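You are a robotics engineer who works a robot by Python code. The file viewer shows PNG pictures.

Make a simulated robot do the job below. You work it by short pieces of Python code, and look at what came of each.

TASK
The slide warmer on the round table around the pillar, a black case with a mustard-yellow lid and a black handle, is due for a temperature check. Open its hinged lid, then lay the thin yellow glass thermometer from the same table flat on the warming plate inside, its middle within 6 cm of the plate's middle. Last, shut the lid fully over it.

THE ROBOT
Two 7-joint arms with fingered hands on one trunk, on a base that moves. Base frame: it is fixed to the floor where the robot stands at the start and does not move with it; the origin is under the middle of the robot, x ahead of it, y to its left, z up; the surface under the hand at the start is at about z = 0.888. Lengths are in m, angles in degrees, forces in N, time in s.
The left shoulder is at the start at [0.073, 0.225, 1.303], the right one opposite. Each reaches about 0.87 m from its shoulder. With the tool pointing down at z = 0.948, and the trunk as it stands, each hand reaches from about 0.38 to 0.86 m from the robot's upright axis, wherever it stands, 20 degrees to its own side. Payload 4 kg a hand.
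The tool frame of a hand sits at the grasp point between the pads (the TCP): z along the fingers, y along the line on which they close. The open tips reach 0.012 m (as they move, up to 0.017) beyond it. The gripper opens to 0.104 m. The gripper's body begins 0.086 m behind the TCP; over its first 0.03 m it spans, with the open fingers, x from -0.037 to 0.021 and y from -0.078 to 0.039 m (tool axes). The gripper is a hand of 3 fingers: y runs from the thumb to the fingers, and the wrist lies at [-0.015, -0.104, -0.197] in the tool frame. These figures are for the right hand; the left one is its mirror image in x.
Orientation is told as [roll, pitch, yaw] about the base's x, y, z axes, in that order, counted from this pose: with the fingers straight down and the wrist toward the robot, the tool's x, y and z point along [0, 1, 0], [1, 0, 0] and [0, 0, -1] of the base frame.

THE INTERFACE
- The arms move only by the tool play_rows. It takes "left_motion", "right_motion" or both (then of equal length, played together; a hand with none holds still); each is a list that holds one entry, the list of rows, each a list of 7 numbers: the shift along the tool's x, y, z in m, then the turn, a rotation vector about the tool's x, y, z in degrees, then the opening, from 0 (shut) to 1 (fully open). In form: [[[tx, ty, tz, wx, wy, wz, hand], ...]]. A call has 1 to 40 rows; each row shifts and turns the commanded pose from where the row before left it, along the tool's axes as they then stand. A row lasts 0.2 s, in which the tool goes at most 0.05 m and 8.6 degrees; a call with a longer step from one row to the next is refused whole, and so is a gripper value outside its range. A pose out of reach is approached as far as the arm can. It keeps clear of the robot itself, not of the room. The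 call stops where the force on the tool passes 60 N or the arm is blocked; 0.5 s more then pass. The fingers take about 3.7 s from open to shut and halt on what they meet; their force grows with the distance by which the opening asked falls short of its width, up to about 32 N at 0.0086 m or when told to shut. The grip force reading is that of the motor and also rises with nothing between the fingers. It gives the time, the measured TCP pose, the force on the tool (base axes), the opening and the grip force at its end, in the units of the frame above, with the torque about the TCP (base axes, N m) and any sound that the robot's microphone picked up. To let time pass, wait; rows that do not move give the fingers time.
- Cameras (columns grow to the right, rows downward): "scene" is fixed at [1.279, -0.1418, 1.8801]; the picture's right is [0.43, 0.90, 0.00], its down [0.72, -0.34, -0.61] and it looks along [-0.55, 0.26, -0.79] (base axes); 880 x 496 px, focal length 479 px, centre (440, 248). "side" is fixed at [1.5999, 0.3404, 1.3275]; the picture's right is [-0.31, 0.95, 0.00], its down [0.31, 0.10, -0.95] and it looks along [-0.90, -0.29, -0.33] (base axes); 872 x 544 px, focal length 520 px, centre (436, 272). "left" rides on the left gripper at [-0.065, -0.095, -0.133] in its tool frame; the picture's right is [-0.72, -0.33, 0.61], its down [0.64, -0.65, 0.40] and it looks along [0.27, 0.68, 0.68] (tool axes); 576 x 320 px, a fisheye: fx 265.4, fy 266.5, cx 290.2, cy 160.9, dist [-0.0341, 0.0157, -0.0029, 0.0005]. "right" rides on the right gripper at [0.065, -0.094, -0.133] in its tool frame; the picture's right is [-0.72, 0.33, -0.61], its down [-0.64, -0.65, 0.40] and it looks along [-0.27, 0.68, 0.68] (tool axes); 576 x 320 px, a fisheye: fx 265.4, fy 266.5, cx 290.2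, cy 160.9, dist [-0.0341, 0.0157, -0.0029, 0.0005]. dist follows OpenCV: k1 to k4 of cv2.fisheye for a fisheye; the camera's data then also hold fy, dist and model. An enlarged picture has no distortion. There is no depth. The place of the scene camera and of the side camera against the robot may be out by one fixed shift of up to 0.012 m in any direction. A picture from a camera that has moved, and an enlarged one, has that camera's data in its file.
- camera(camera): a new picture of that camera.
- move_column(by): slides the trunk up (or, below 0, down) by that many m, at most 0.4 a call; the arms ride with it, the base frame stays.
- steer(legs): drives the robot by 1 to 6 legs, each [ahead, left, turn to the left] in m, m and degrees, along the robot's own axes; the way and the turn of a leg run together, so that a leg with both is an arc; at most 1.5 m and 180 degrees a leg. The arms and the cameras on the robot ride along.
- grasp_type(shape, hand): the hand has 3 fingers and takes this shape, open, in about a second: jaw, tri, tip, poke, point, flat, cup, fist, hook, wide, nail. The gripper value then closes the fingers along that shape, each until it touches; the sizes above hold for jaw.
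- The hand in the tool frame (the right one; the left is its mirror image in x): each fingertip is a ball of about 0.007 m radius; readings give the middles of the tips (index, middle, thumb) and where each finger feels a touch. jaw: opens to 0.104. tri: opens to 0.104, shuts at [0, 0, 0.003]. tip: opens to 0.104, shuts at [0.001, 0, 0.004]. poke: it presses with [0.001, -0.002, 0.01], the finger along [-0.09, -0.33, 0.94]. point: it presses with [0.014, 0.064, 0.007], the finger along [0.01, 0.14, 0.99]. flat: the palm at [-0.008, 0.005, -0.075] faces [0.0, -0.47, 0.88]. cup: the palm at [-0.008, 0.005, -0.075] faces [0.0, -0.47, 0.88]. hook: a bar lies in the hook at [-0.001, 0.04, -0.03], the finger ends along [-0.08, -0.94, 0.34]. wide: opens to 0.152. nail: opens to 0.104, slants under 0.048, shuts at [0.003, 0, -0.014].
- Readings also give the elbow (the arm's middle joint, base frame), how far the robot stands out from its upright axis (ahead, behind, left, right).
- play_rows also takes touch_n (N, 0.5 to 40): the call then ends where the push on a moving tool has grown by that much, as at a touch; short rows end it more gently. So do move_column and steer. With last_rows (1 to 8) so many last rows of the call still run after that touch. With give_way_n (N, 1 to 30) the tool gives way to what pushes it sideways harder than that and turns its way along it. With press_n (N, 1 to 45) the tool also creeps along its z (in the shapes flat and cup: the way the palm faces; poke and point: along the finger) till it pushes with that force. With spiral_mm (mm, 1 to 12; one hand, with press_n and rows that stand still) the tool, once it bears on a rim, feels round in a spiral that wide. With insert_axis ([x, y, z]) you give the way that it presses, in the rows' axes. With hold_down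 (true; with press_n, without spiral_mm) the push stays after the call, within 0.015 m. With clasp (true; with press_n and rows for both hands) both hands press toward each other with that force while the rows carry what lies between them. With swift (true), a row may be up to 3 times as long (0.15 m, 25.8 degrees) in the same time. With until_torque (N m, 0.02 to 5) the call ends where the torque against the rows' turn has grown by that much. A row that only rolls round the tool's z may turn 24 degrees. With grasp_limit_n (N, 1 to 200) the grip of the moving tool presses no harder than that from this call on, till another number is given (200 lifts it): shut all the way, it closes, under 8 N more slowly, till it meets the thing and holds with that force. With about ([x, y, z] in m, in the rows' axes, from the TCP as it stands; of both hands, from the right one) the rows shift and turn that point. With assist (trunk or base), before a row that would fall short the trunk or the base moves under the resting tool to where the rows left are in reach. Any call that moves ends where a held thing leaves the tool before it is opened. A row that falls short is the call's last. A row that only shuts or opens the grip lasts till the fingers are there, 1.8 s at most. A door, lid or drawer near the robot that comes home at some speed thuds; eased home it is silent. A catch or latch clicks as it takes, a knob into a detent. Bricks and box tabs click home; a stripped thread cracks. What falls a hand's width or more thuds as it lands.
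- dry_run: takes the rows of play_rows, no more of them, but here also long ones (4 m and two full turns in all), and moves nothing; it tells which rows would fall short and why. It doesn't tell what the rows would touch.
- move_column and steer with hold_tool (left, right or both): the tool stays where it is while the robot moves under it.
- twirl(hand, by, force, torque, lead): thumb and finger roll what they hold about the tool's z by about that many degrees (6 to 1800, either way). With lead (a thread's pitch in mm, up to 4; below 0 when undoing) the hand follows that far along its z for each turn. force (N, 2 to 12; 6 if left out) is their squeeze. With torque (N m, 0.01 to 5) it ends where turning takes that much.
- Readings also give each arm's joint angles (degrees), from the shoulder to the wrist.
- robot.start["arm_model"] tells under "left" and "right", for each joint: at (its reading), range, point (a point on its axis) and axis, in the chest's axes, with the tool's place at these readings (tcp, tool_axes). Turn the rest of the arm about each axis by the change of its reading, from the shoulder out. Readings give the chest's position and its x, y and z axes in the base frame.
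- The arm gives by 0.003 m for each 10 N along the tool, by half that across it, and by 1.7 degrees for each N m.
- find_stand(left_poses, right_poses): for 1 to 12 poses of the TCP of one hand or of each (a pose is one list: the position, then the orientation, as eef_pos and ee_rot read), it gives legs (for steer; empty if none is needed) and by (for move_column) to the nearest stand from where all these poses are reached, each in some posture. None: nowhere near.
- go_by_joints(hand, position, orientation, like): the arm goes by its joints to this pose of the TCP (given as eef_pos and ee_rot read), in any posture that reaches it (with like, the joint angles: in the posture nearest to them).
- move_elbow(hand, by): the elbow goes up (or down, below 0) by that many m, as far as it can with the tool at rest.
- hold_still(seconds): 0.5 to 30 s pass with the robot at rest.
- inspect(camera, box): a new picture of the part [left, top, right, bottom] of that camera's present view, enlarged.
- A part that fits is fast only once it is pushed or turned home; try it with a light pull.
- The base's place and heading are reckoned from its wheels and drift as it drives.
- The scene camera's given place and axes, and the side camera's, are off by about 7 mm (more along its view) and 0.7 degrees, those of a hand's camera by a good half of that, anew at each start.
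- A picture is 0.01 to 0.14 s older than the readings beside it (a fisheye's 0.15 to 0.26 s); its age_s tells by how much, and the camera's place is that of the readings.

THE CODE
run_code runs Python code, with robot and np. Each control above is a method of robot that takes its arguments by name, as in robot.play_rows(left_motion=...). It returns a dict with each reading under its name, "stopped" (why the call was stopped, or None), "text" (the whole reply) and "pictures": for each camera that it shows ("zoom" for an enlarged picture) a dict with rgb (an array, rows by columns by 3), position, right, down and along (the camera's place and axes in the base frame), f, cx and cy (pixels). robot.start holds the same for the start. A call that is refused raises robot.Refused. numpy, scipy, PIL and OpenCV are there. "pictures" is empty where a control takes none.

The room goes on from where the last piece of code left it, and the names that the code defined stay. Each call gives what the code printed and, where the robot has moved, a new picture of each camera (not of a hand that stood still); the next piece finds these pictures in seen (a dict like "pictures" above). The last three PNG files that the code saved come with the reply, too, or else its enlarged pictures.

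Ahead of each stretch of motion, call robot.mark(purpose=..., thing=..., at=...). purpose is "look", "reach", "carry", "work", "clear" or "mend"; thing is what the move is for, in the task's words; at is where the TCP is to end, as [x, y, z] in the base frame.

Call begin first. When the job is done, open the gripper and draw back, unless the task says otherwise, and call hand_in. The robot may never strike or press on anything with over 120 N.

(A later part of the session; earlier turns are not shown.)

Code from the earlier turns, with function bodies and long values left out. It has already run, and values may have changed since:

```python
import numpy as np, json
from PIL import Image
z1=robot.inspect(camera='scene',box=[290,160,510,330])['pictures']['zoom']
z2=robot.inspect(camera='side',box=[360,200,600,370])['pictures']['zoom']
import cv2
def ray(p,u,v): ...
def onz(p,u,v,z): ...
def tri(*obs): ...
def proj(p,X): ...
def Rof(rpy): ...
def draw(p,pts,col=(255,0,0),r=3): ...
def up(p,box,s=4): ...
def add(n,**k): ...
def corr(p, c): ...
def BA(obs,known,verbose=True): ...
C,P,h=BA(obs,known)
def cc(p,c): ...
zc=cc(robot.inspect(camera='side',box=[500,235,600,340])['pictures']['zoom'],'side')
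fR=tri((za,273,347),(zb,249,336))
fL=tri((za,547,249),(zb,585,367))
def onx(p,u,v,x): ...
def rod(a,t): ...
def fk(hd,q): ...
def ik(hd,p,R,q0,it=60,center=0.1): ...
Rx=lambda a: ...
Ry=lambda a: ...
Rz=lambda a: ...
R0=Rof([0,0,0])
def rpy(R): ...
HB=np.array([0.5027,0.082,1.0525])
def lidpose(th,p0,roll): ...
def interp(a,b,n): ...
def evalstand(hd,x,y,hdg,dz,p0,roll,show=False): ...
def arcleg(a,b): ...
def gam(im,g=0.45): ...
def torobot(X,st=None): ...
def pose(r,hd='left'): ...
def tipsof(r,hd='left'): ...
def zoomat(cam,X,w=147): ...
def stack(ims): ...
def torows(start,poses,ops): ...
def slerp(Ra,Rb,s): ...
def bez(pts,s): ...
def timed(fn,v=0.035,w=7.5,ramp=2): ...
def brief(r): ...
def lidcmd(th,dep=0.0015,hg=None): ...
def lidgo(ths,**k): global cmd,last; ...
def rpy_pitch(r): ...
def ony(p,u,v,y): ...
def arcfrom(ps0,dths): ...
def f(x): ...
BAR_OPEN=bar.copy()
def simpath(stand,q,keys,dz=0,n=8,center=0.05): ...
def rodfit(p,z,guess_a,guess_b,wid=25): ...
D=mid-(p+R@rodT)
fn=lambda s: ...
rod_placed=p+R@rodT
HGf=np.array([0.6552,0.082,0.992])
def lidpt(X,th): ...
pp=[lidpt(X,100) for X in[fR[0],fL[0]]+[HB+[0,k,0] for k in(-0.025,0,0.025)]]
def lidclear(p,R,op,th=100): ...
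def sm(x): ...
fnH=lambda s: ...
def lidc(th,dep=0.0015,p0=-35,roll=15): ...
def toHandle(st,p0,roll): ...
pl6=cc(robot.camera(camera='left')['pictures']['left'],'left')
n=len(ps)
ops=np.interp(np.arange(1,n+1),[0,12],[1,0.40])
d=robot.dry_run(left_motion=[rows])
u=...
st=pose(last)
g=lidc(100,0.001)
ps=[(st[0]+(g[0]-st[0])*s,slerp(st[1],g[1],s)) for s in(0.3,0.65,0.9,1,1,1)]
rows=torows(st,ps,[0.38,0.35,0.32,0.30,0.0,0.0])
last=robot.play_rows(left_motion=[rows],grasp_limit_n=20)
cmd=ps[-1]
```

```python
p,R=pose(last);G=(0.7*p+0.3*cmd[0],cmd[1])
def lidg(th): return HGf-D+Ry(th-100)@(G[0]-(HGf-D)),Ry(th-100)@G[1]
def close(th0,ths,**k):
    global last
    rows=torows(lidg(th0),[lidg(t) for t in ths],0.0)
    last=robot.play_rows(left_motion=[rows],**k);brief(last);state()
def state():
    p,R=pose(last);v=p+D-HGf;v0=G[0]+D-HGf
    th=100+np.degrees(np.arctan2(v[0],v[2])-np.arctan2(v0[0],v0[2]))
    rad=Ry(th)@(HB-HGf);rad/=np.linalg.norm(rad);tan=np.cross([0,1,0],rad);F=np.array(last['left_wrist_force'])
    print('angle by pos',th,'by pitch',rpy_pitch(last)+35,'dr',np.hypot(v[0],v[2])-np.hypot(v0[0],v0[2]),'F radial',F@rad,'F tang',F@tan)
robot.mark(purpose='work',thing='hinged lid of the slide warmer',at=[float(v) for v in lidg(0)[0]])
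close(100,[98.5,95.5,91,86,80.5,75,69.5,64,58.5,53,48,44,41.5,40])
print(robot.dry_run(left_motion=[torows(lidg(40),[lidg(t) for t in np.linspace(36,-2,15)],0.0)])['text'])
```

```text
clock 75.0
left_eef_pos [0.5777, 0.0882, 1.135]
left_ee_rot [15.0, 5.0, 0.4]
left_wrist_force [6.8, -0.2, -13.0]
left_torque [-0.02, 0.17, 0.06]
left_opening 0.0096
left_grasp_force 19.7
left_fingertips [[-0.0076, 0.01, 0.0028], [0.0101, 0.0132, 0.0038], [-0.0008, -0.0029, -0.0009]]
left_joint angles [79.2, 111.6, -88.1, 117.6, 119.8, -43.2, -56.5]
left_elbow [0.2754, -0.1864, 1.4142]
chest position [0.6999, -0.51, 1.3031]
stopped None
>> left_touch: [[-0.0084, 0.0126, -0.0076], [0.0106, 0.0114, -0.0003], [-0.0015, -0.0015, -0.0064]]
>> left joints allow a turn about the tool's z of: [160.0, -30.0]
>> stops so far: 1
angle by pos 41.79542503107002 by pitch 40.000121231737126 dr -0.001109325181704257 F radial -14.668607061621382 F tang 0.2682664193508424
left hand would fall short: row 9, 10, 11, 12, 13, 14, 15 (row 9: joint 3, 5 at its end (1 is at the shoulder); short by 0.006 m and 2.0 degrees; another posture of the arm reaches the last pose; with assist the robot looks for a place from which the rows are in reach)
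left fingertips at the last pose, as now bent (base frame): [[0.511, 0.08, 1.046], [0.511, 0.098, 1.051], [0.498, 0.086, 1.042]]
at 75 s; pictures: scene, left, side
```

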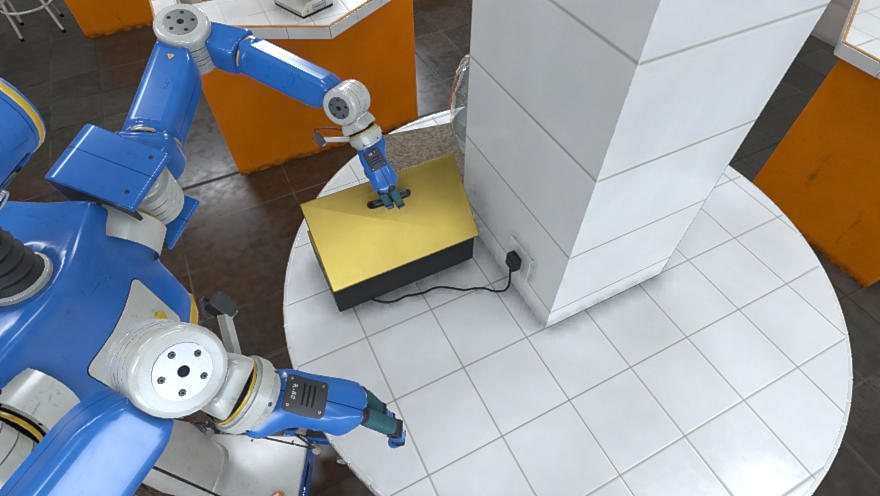

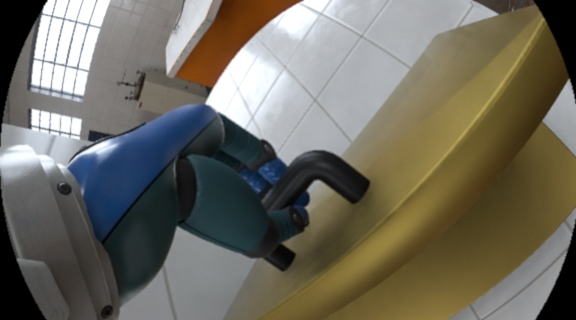

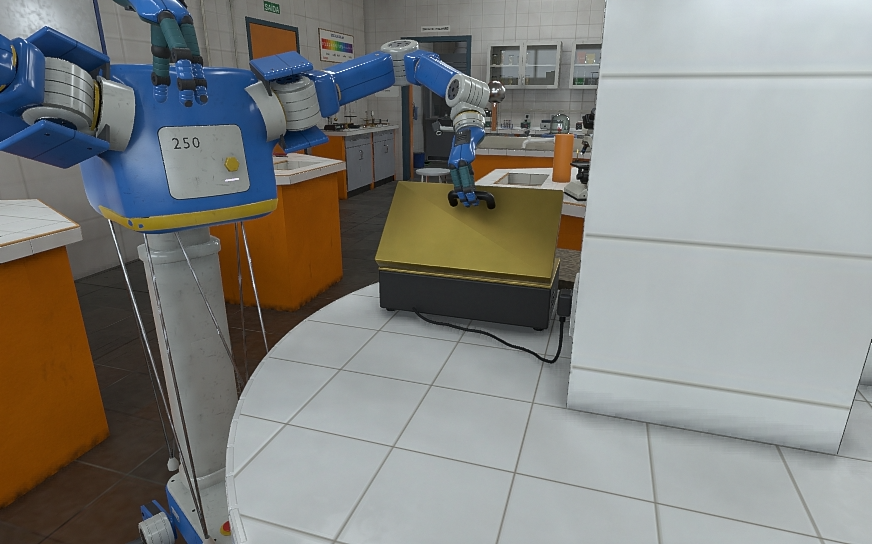

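```python
z1n=robot.inspect(camera='scene',box=[290,160,510,330])['pictures']['zoom']
z2n=robot.inspect(camera='side',box=[360,200,600,370])['pictures']['zoom']
zcn=robot.inspect(camera='side',box=[500,235,600,340])['pictures']['zoom']
Image.fromarray(stack([z1['rgb'],z1n['rgb']])).save('a.png');Image.fromarray(stack([z2['rgb'],z2n['rgb']])).save('b.png');Image.fromarray(stack([zc['rgb'],zcn['rgb']])).save('c.png')
```

```text
at 75 s; pictures: a.png, b.png, c.png
```

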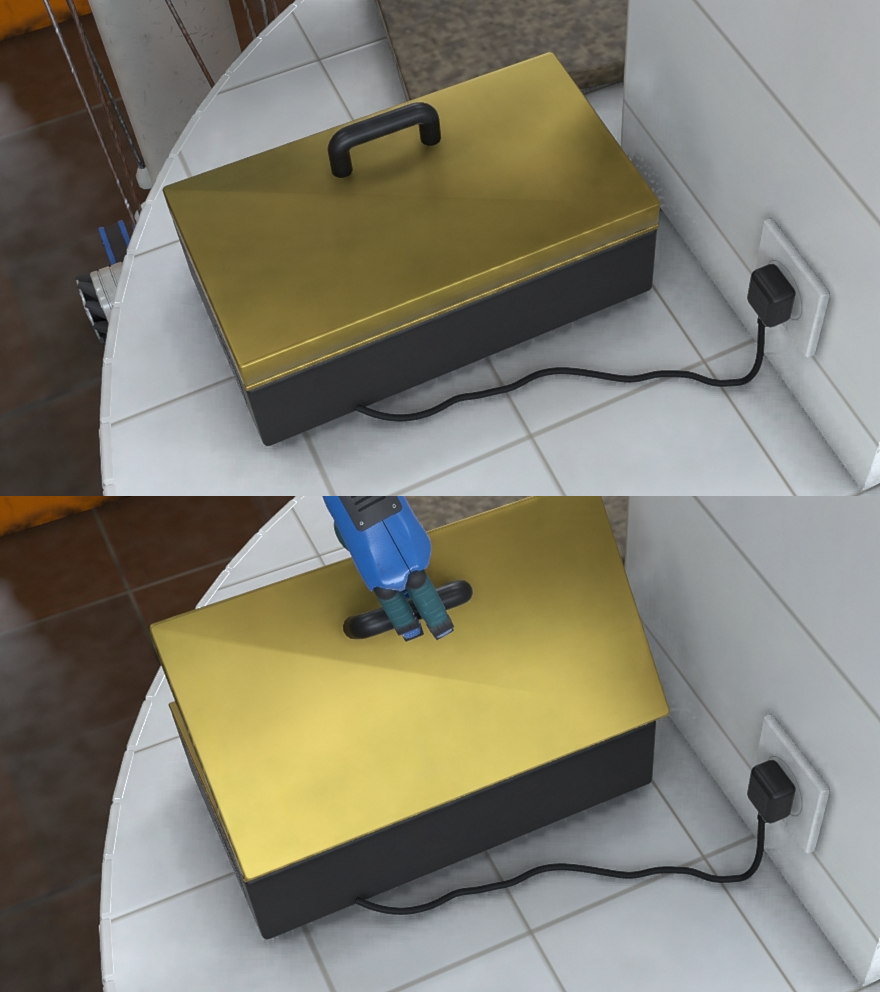

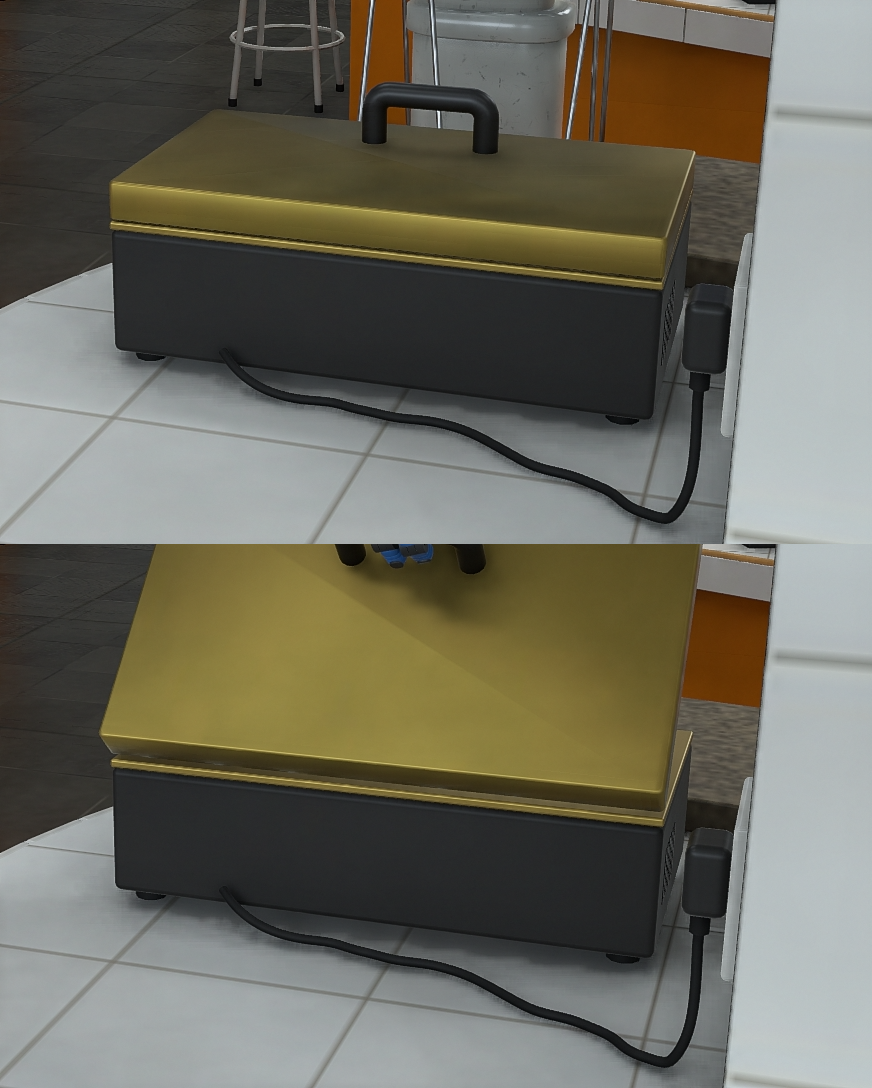

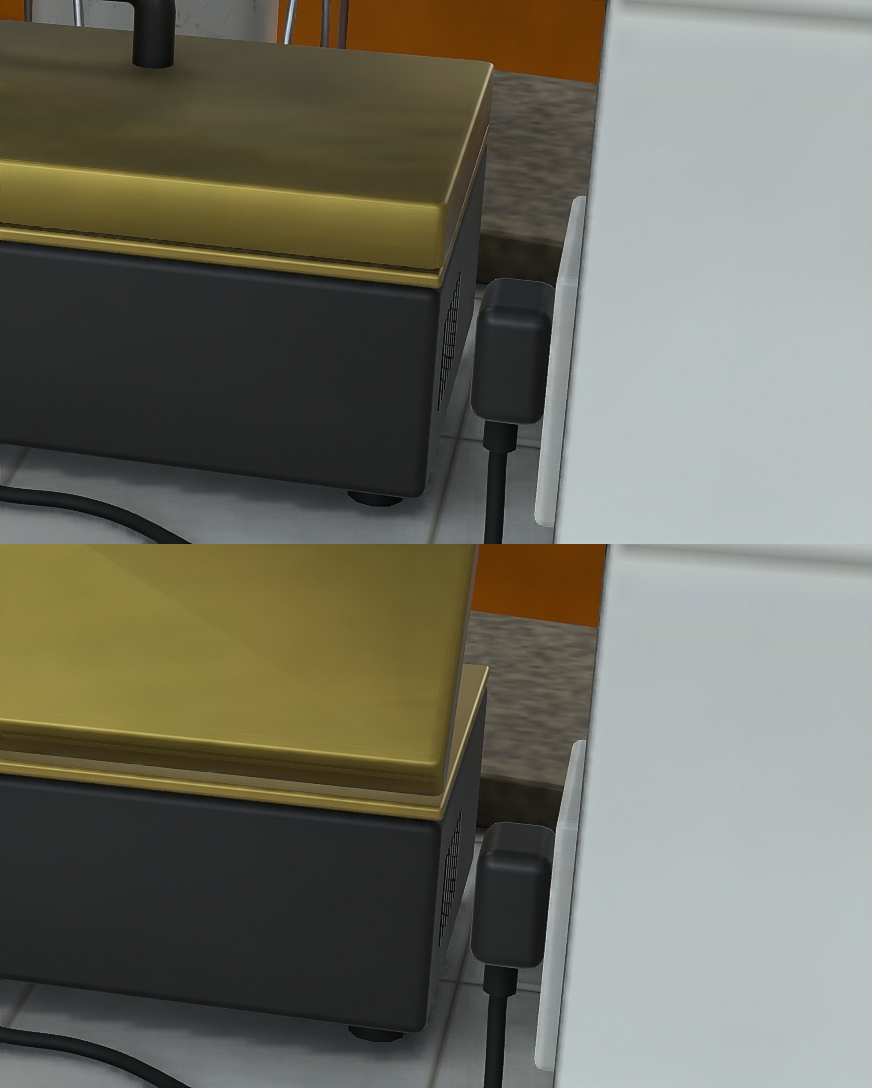

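```python
pl7=cc(robot.camera(camera='left')['pictures']['left'],'left');u=up(pl7,[220,0,576,320],3)
u['rgb']=gam(u['rgb'],0.7)
im=draw(u,[rod_placed+[0,k,0] for k in(-0.13,-0.065,0,0.065,0.13)],r=5);u['rgb']=im
im=draw(u,[rod_placed+[dx,k,0] for k in(-0.13,-0.065,0) for dx in(-0.03,-0.06,-0.09)],col=(0,0,255),r=5)
Image.fromarray(im).save('a.png')
pr7=cc(robot.camera(camera='right')['pictures']['right'],'right')
hs=zoomat('scene',lidpt(HB,45),w=147);hd=zoomat('side',lidpt(HB,45),w=147)
pp=[lidpt(X,45) for X in[fR[0],fL[0]]+[HB+[0,k,0] for k in(-0.025,0,0.025)]]
Image.fromarray(stack([draw(hs,pp),draw(hd,pp)])).save('b.png')
print(last['text'][-400:])
```

```text
8, -87.0, 80.7, -111.8]
right_elbow: [1.2099, -0.5264, 1.4897]
left joints allow a turn about the tool's z of: [160.0, -30.0]
trunk travel left (down, up): [-0.719, 0.221]
robot x, y, heading: [0.696, -0.5161, 62.1]
stands out: [0.563, 0.344, 0.6, 0.529]
chest position: [0.6999, -0.51, 1.3031]
chest axes: [[0.4672, 0.8842, -0.0044], [-0.8842, 0.4672, -0.0002], [0.0019, 0.004, 1.0]]
stops so far: 1
at 75 s; pictures: a.png, b.png
```

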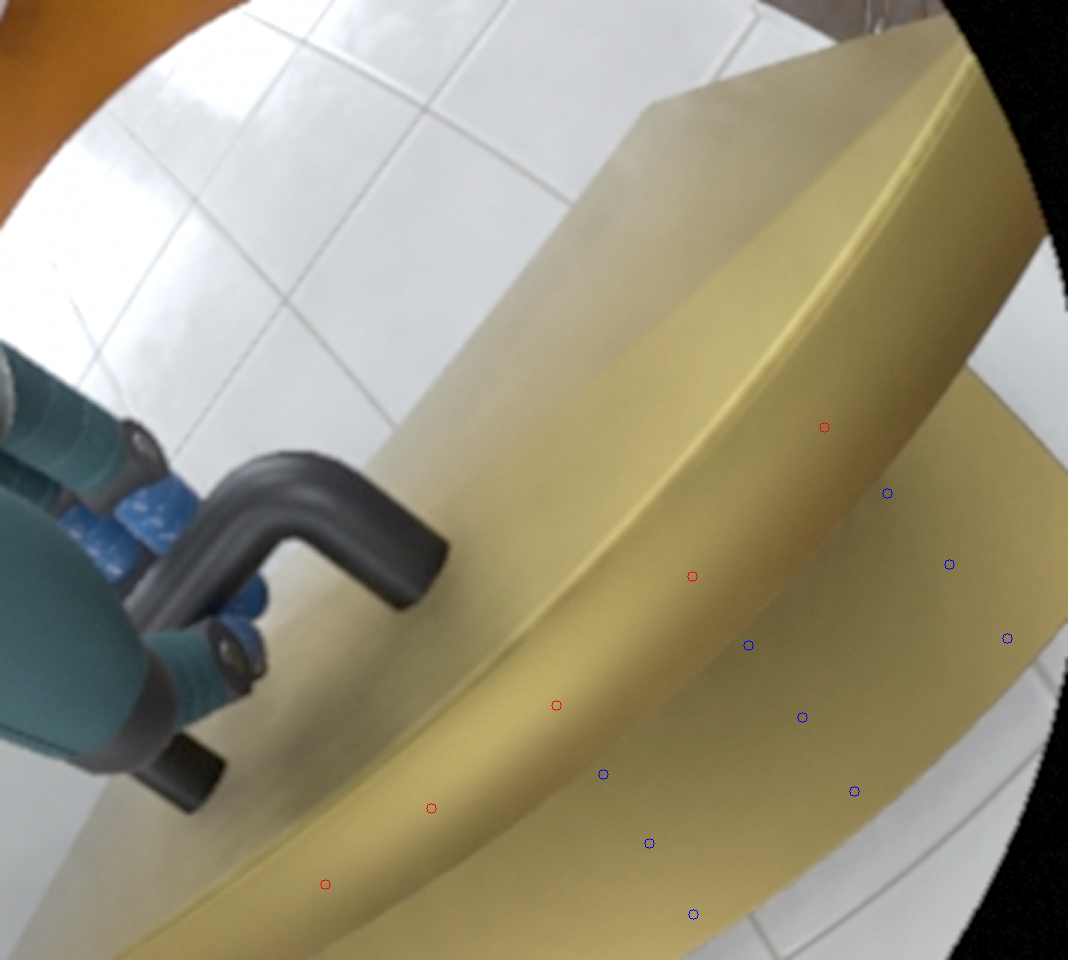

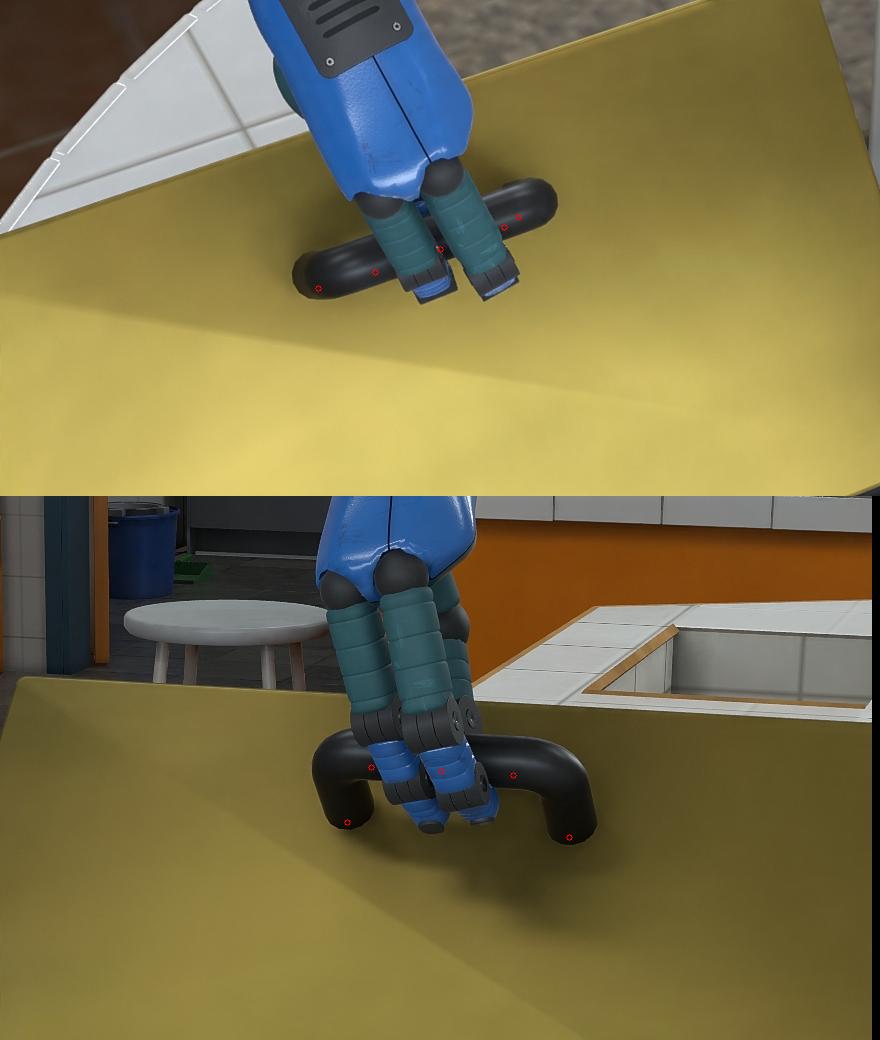

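```python
p,R=pose(last);dv=np.array([0.0025,0,-0.0078])
robot.mark(purpose='mend',thing='hinged lid of the slide warmer',at=[float(v) for v in p+dv])
rows=torows((p,R),[(p+dv*s,R) for s in(0.15,0.3,0.45,0.6,0.8,1)],0.0)
last=robot.play_rows(left_motion=[rows],grasp_limit_n=12);brief(last);state()
def casecheck():
    zcn=robot.inspect(camera='side',box=[500,235,600,340])['pictures']['zoom']
    z2n=robot.inspect(camera='side',box=[360,200,600,370])['pictures']['zoom']
    z1n=robot.inspect(camera='scene',box=[290,160,510,330])['pictures']['zoom']
    for a,b,(x,y) in[(zc,zcn,(400,490)),(z2,z2n,(130,345)),(z1,z1n,(268,435)),(z1,z1n,(645,285))]:
        t=a['rgb'][y-22:y+22,x-30:x+30];m=cv2.matchTemplate(b['rgb'][y-47:y+47,x-55:x+55],t,cv2.TM_CCOEFF_NORMED);l=cv2.minMaxLoc(m)[3];print('corner shift px',l[0]-25,l[1]-25)
    return zcn,z2n,z1n
zcn,z2n,z1n=casecheck();Image.fromarray(stack([zc['rgb'],zcn['rgb']])).save('c.png')
```

```text
clock 76.7
left_eef_pos [0.5777, 0.0869, 1.1282]
left_ee_rot [15.2, 4.8, 0.2]
left_wrist_force [4.4, -0.4, -6.8]
left_torque [0.0, 0.06, 0.06]
left_opening 0.0113
left_grasp_force 11.5
left_fingertips [[-0.0059, 0.0091, 0.0029], [0.0109, 0.012, 0.0029], [-0.0016, -0.0053, -0.0002]]
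left_joint angles [78.5, 111.3, -88.5, 117.7, 119.5, -42.0, -56.8]
left_elbow [0.2763, -0.1818, 1.416]
chest position [0.6984, -0.5119, 1.3034]
stopped None
>> left_touch: [[-0.0063, 0.0118, -0.0078], [0.0124, 0.0103, -0.0007], [0.0001, -0.0024, -0.0075]]
>> left joints allow a turn about the tool's z of: [160.0, -20.0]
>> stops so far: 1
angle by pos 40.64148994687737 by pitch 39.800029106783725 dr -0.007130403906009081 F radial -8.06622778954103 F tang 0.7320992058703766
corner shift px 0 0
corner shift px 0 0
corner shift px 0 0
corner shift px 0 0
at 77 s; pictures: scene, left, side, c.png
```

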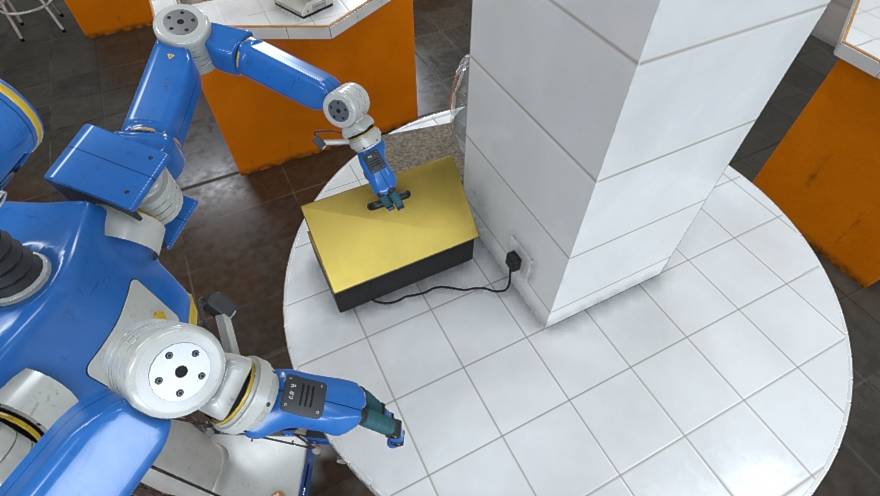

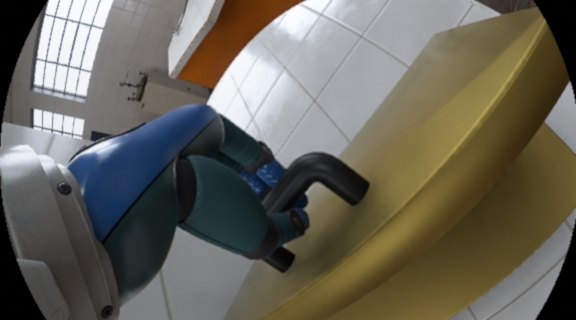

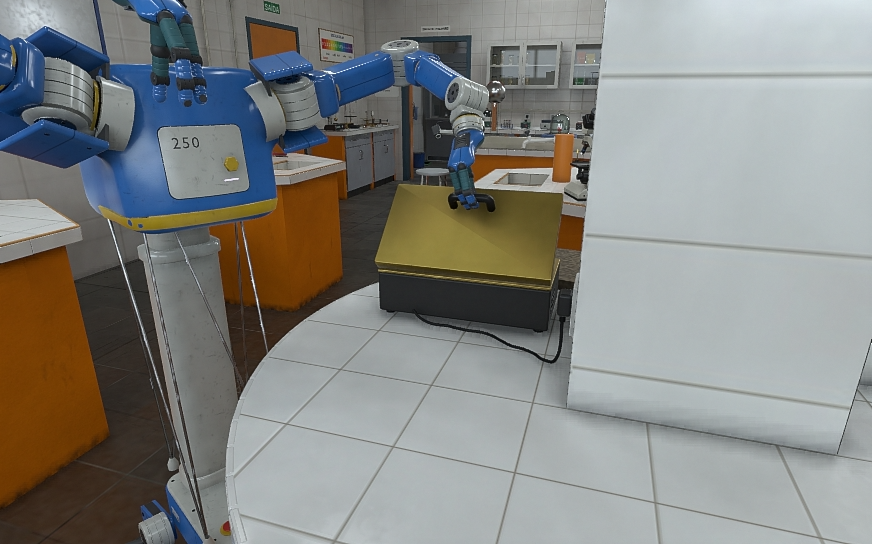

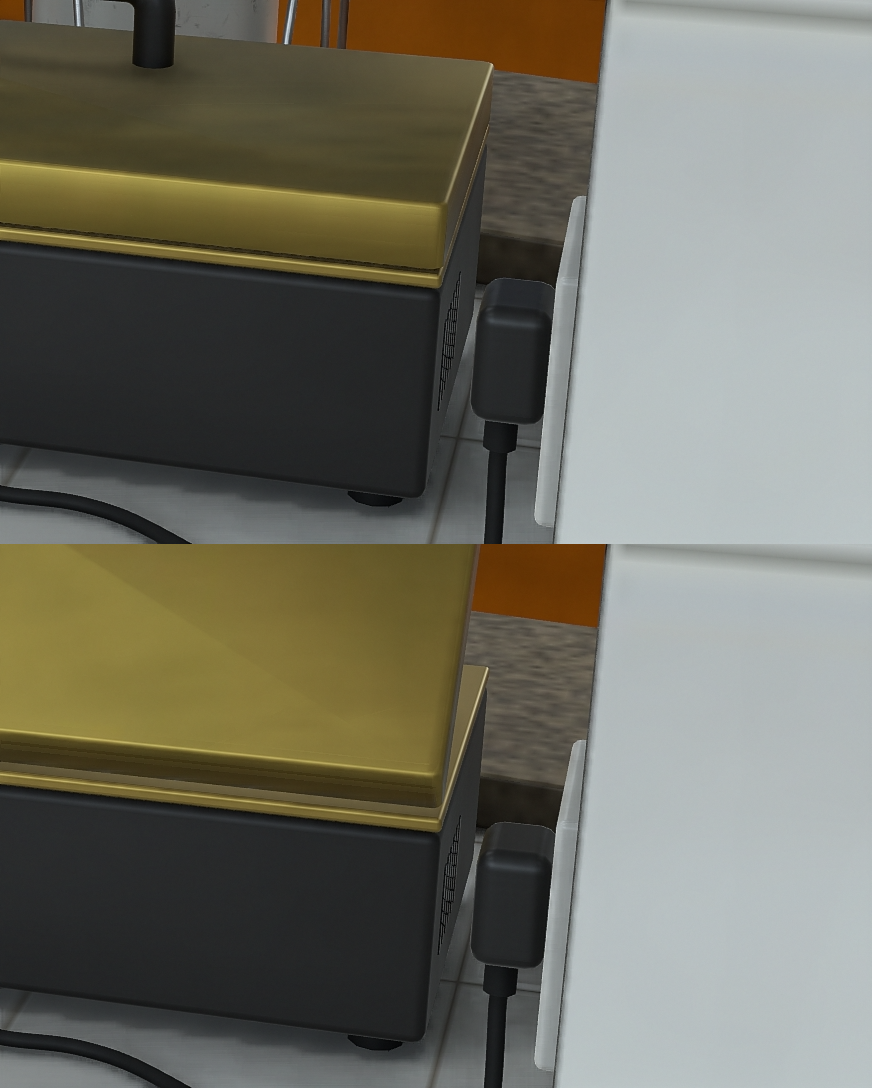

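```python
hs=zoomat('scene',lidpt(HB,45),w=147);hd=zoomat('side',lidpt(HB,45),w=147)
pp=[lidpt(X,44) for X in[fR[0],fL[0]]+[HB+[0,k,0] for k in(-0.025,0,0.025)]+[P['FR'],(P['FR']+P['FL'])/2+[0,0.1,0]]]
Image.fromarray(stack([draw(hs,pp),draw(hd,pp)])).save('b.png')
p,R=pose(last);print('bar in tool',R.T@(lidpt(HB,44)-D-p))
def finish(st,th0,ths,pend,relief):
    p,R=st;bt=R.T@(lidpt(HB,th0)-D-p);out=[]
    for i,t in enumerate(ths):
        Rn=Ry(pend*min(1,(th0-t)/(th0-4)))@R;b=lidpt(HB,t);rad=(b-HGf)/np.linalg.norm(b-HGf)
        out.append((b-D-Rn@bt-rad*relief*min(1,(i+1)/3),Rn))
    return out
for pend in(-6,-10,-14,-18):
    ps=finish((p,R),44,np.linspace(42,-3,16),pend,0.004);ps.append((ps[-1][0]-0.06*ps[-1][1][:,2],ps[-1][1]))
    print(pend,robot.dry_run(left_motion=[torows((p,R),ps,0.0)])['text'].split('\n')[0][:150])
```

```text
bar in tool [ 0.0037  0.0041 -0.0138]
-6 every row is in reach
-10 every row is in reach
-14 every row is in reach
-18 every row is in reach
at 77 s; pictures: scene, side, b.png
```

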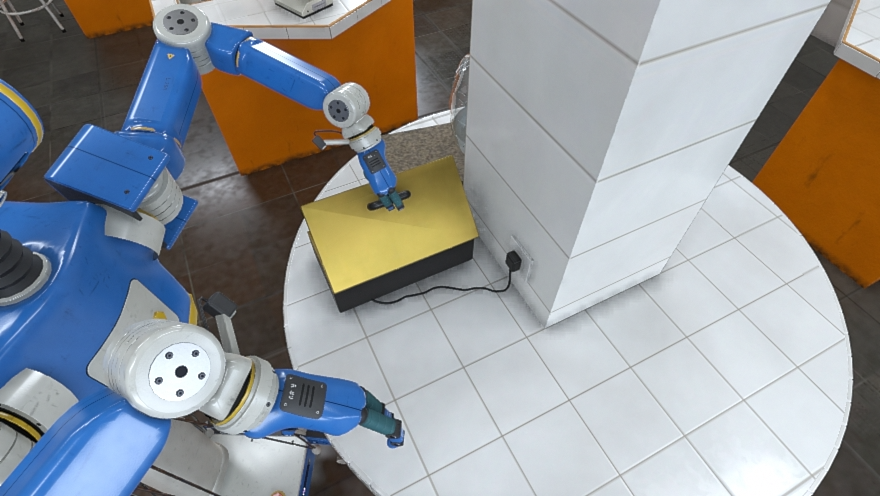

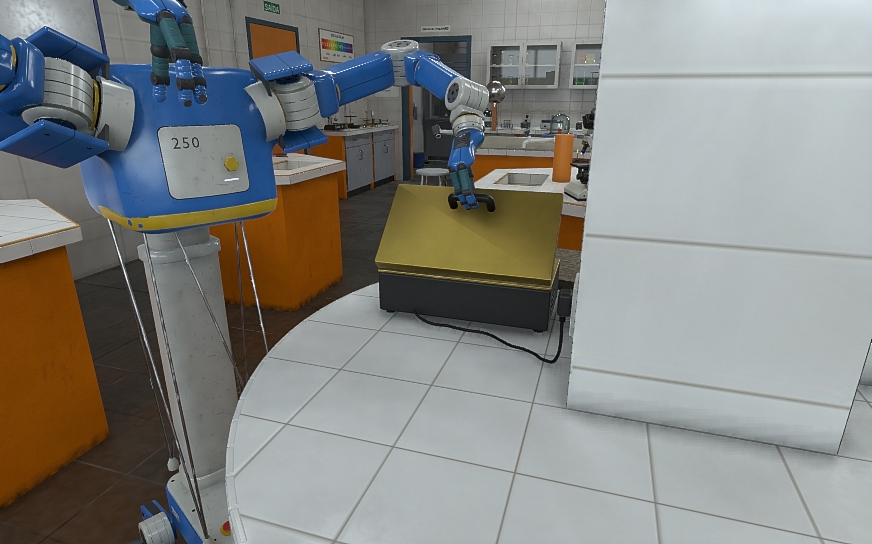

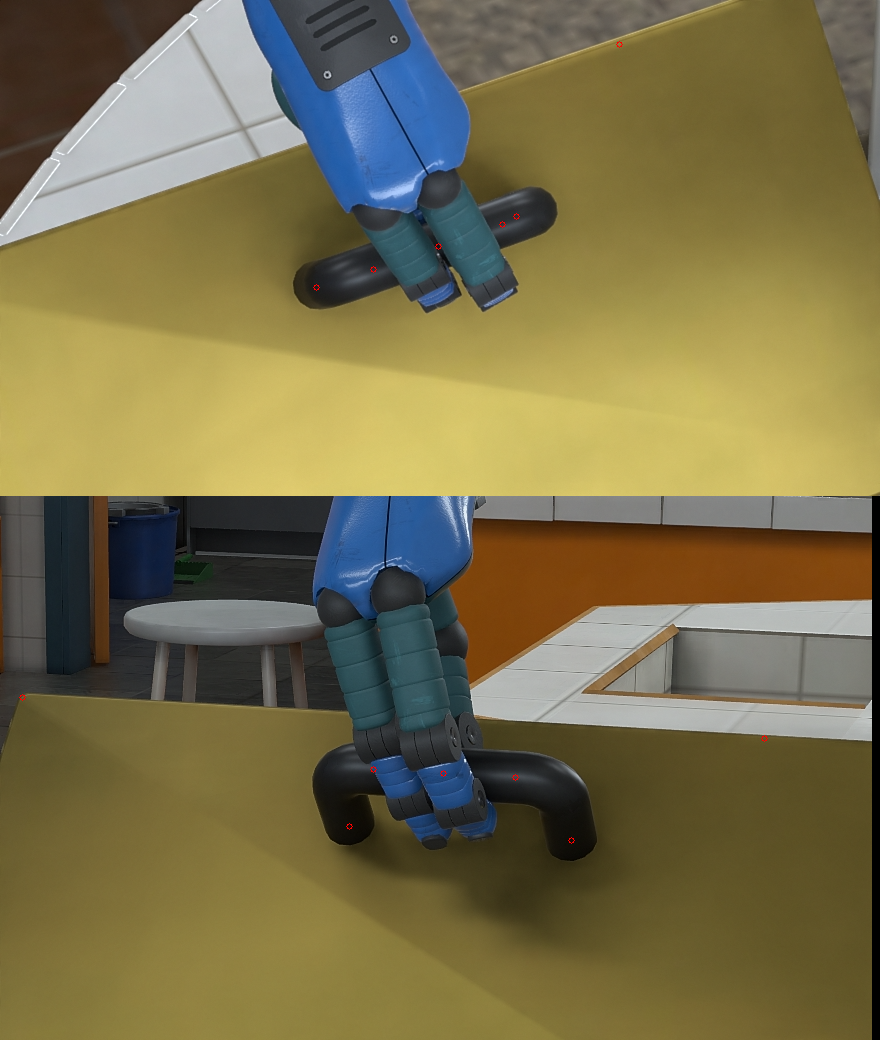

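```python
st0=pose(last);bt=st0[1].T@(lidpt(HB,44)-D-st0[0]);rad0=(lidpt(HB,44)-HGf)/np.linalg.norm(HB-HGf)
def fin(t,k=1.0):
    Rn=Ry(-16*min(1,(44-t)/40))@st0[1];return lidpt(HB,t)-D-Rn@bt-rad0*0.0035*k,Rn
def state():
    p,R=pose(last);v=p+R@bt+D-HGf;v0=HB-HGf
    th=np.degrees(np.arctan2(v[0],v[2])-np.arctan2(v0[0],v0[2]))
    rad=Ry(th)@v0;rad/=np.linalg.norm(rad);tan=np.cross([0,1,0],rad);F=np.array(last['left_wrist_force'])
    print('angle by pos',th,'dr',np.hypot(v[0],v[2])-np.hypot(v0[0],v0[2]),'F radial',F@rad,'F tang',F@tan)
robot.mark(purpose='work',thing='hinged lid of the slide warmer',at=[float(v) for v in fin(0)[0]])
ps=[fin(t,k) for t,k in zip([43,41,38,34,30,26,22,19,17],[0.5,1,1,1,1,1,1,1,1])]
last=robot.play_rows(left_motion=[torows(st0,ps,0.0)],grasp_limit_n=8);cmd=ps[-1];brief(last);state()
zcn,z2n,z1n=casecheck()
hd=zoomat('side',lidpt(HB,17),w=200)
Image.fromarray(draw(hd,[lidpt(X,17) for X in[fR[0],fL[0],P['FR'],P['FL']]+[HB+[0,k,0] for k in(-0.025,0,0.025)]])).save('b.png')
```

```text
clock 78.9
left_eef_pos [0.5207, 0.0866, 1.0776]
left_ee_rot [14.9, -5.9, 0.4]
left_wrist_force [0.4, 0.8, -0.4]
left_torque [0.0, -0.03, 0.06]
left_opening 0.0047
left_grasp_force 8.3
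left_fingertips [[-0.0058, 0.0069, 0.0034], [0.0113, 0.008, 0.0034], [0.0008, -0.0052, 0.0012]]
left_joint angles [73.8, 115.5, -100.9, 111.5, 152.7, -34.4, -97.3]
left_elbow [0.2663, -0.205, 1.4107]
chest position [0.697, -0.5119, 1.3029]
stopped None
>> left_touch: [[-0.006, 0.011, -0.0138], -, [0.0001, -0.0039, -0.0091]]
>> left joints allow a turn about the tool's z of: [150.0, -40.0]
>> stops so far: 1
angle by pos 16.387653403666324 dr -0.002402202502542944 F radial -0.5615012396479646 F tang -0.06867574443571121
corner shift px 0 0
corner shift px 0 0
corner shift px 0 0
corner shift px 0 0
at 79 s; pictures: scene, left, side, b.png
```

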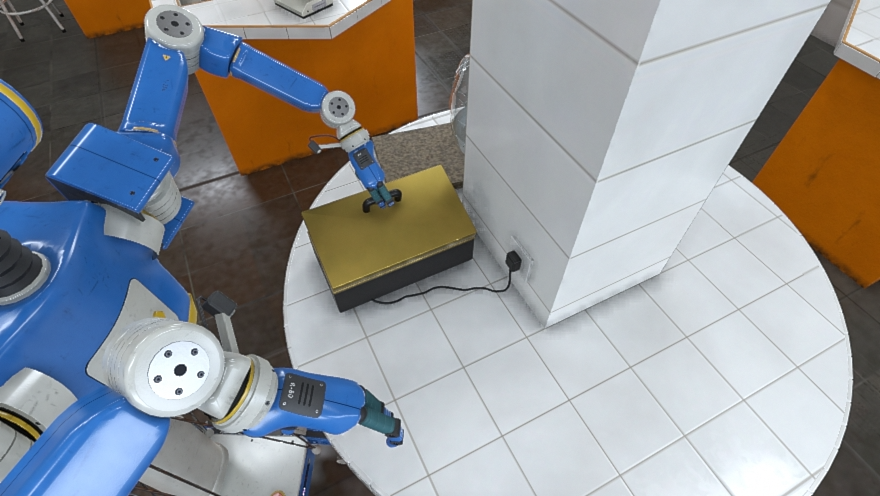

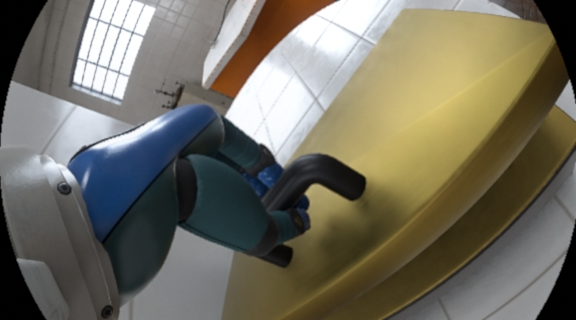

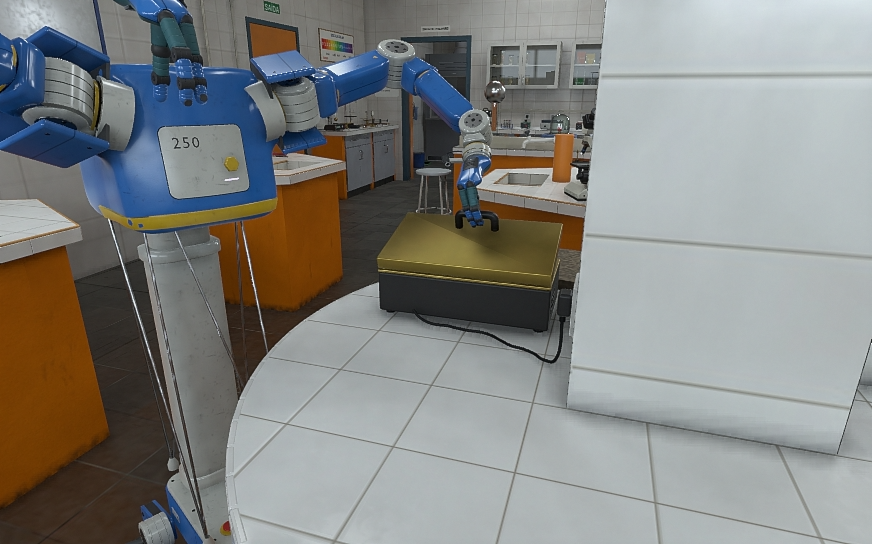

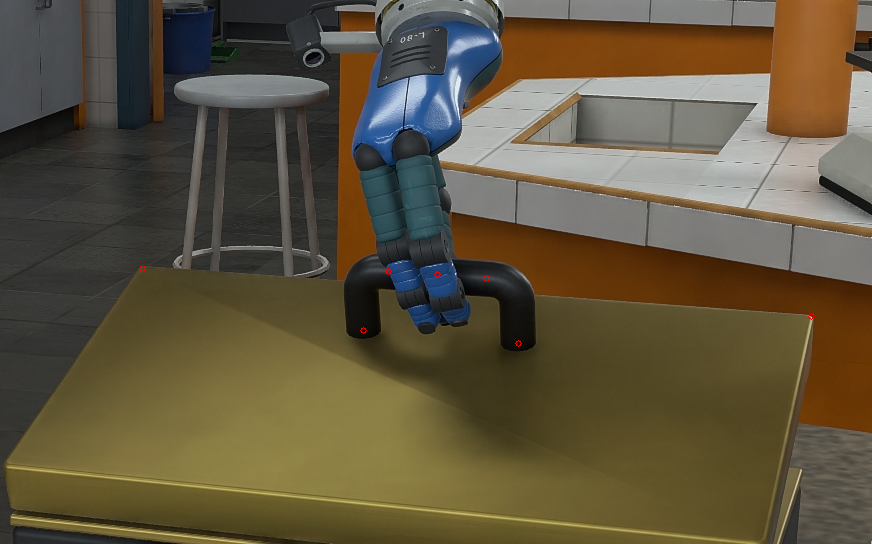

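```python
def fin2(t):
    Rn=cmd[1];return lidpt(HB,t)-D-Rn@bt-rad0*0.0035,Rn
ths=[16,14.4,12.7,11,9.3,7.6,6,4.6,3.4,2.4,1.6,0.9,0.3,-0.3,-0.9,-1.5,-2.1,-2.7,-3.3]
rows=torows(cmd,[fin2(t) for t in ths],0.0);d=robot.dry_run(left_motion=[rows]);print(d['text'])
if d['text'].startswith('every row'):
    last=robot.play_rows(left_motion=[rows],touch_n=5);brief(last);state()
    zcn,z2n,z1n=casecheck()
    Image.fromarray(stack([z2['rgb'],z2n['rgb']])).save('b.png');Image.fromarray(stack([zc['rgb'],zcn['rgb']])).save('c.png')
```

```text
every row is in reach
left fingertips at the last pose, as now bent (base frame): [[0.5, 0.081, 1.02], [0.5, 0.097, 1.024], [0.487, 0.086, 1.022]]
clock 82.7
left_eef_pos [0.4962, 0.0853, 1.0357]
left_ee_rot [14.7, -5.7, 0.5]
left_wrist_force [4.4, 2.1, -6.6]
left_torque [0.03, 0.06, 0.05]
left_opening 0.0032
left_grasp_force 8.0
left_fingertips [[-0.0056, 0.0087, 0.0041], [0.0113, 0.0065, 0.0025], [-0.0001, -0.0029, 0.0003]]
left_joint angles [71.1, 113.4, -106.2, 107.9, 162.2, -33.0, -111.0]
left_elbow [0.2647, -0.1945, 1.4057]
chest position [0.6979, -0.5117, 1.3039]
stopped stopped in row 17 (left hand): the force on the tool changed by as much as was asked; the commanded pose now lies on the row's line, as far along as the tool got
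>> left_touch: [[-0.0074, 0.0137, -0.0149], [0.0118, 0.0083, -0.0052], [0.001, -0.0038, -0.0109]]
>> left joints allow a turn about the tool's z of: [150.0, -60.0]
>> stops so far: 1
>> stopped in row 17 (left hand): the force on the tool changed by as much as was asked; the commanded pose now lies on the row's line, as far along as the tool got
angle by pos -0.8333551016263129 dr -0.0016806813209239158 F radial -6.457415550346426 F tang -4.606710801661436
corner shift px 0 0
corner shift px 0 0
corner shift px 0 0
corner shift px 0 0
at 83 s; pictures: scene, left, side, b.png, c.png
```

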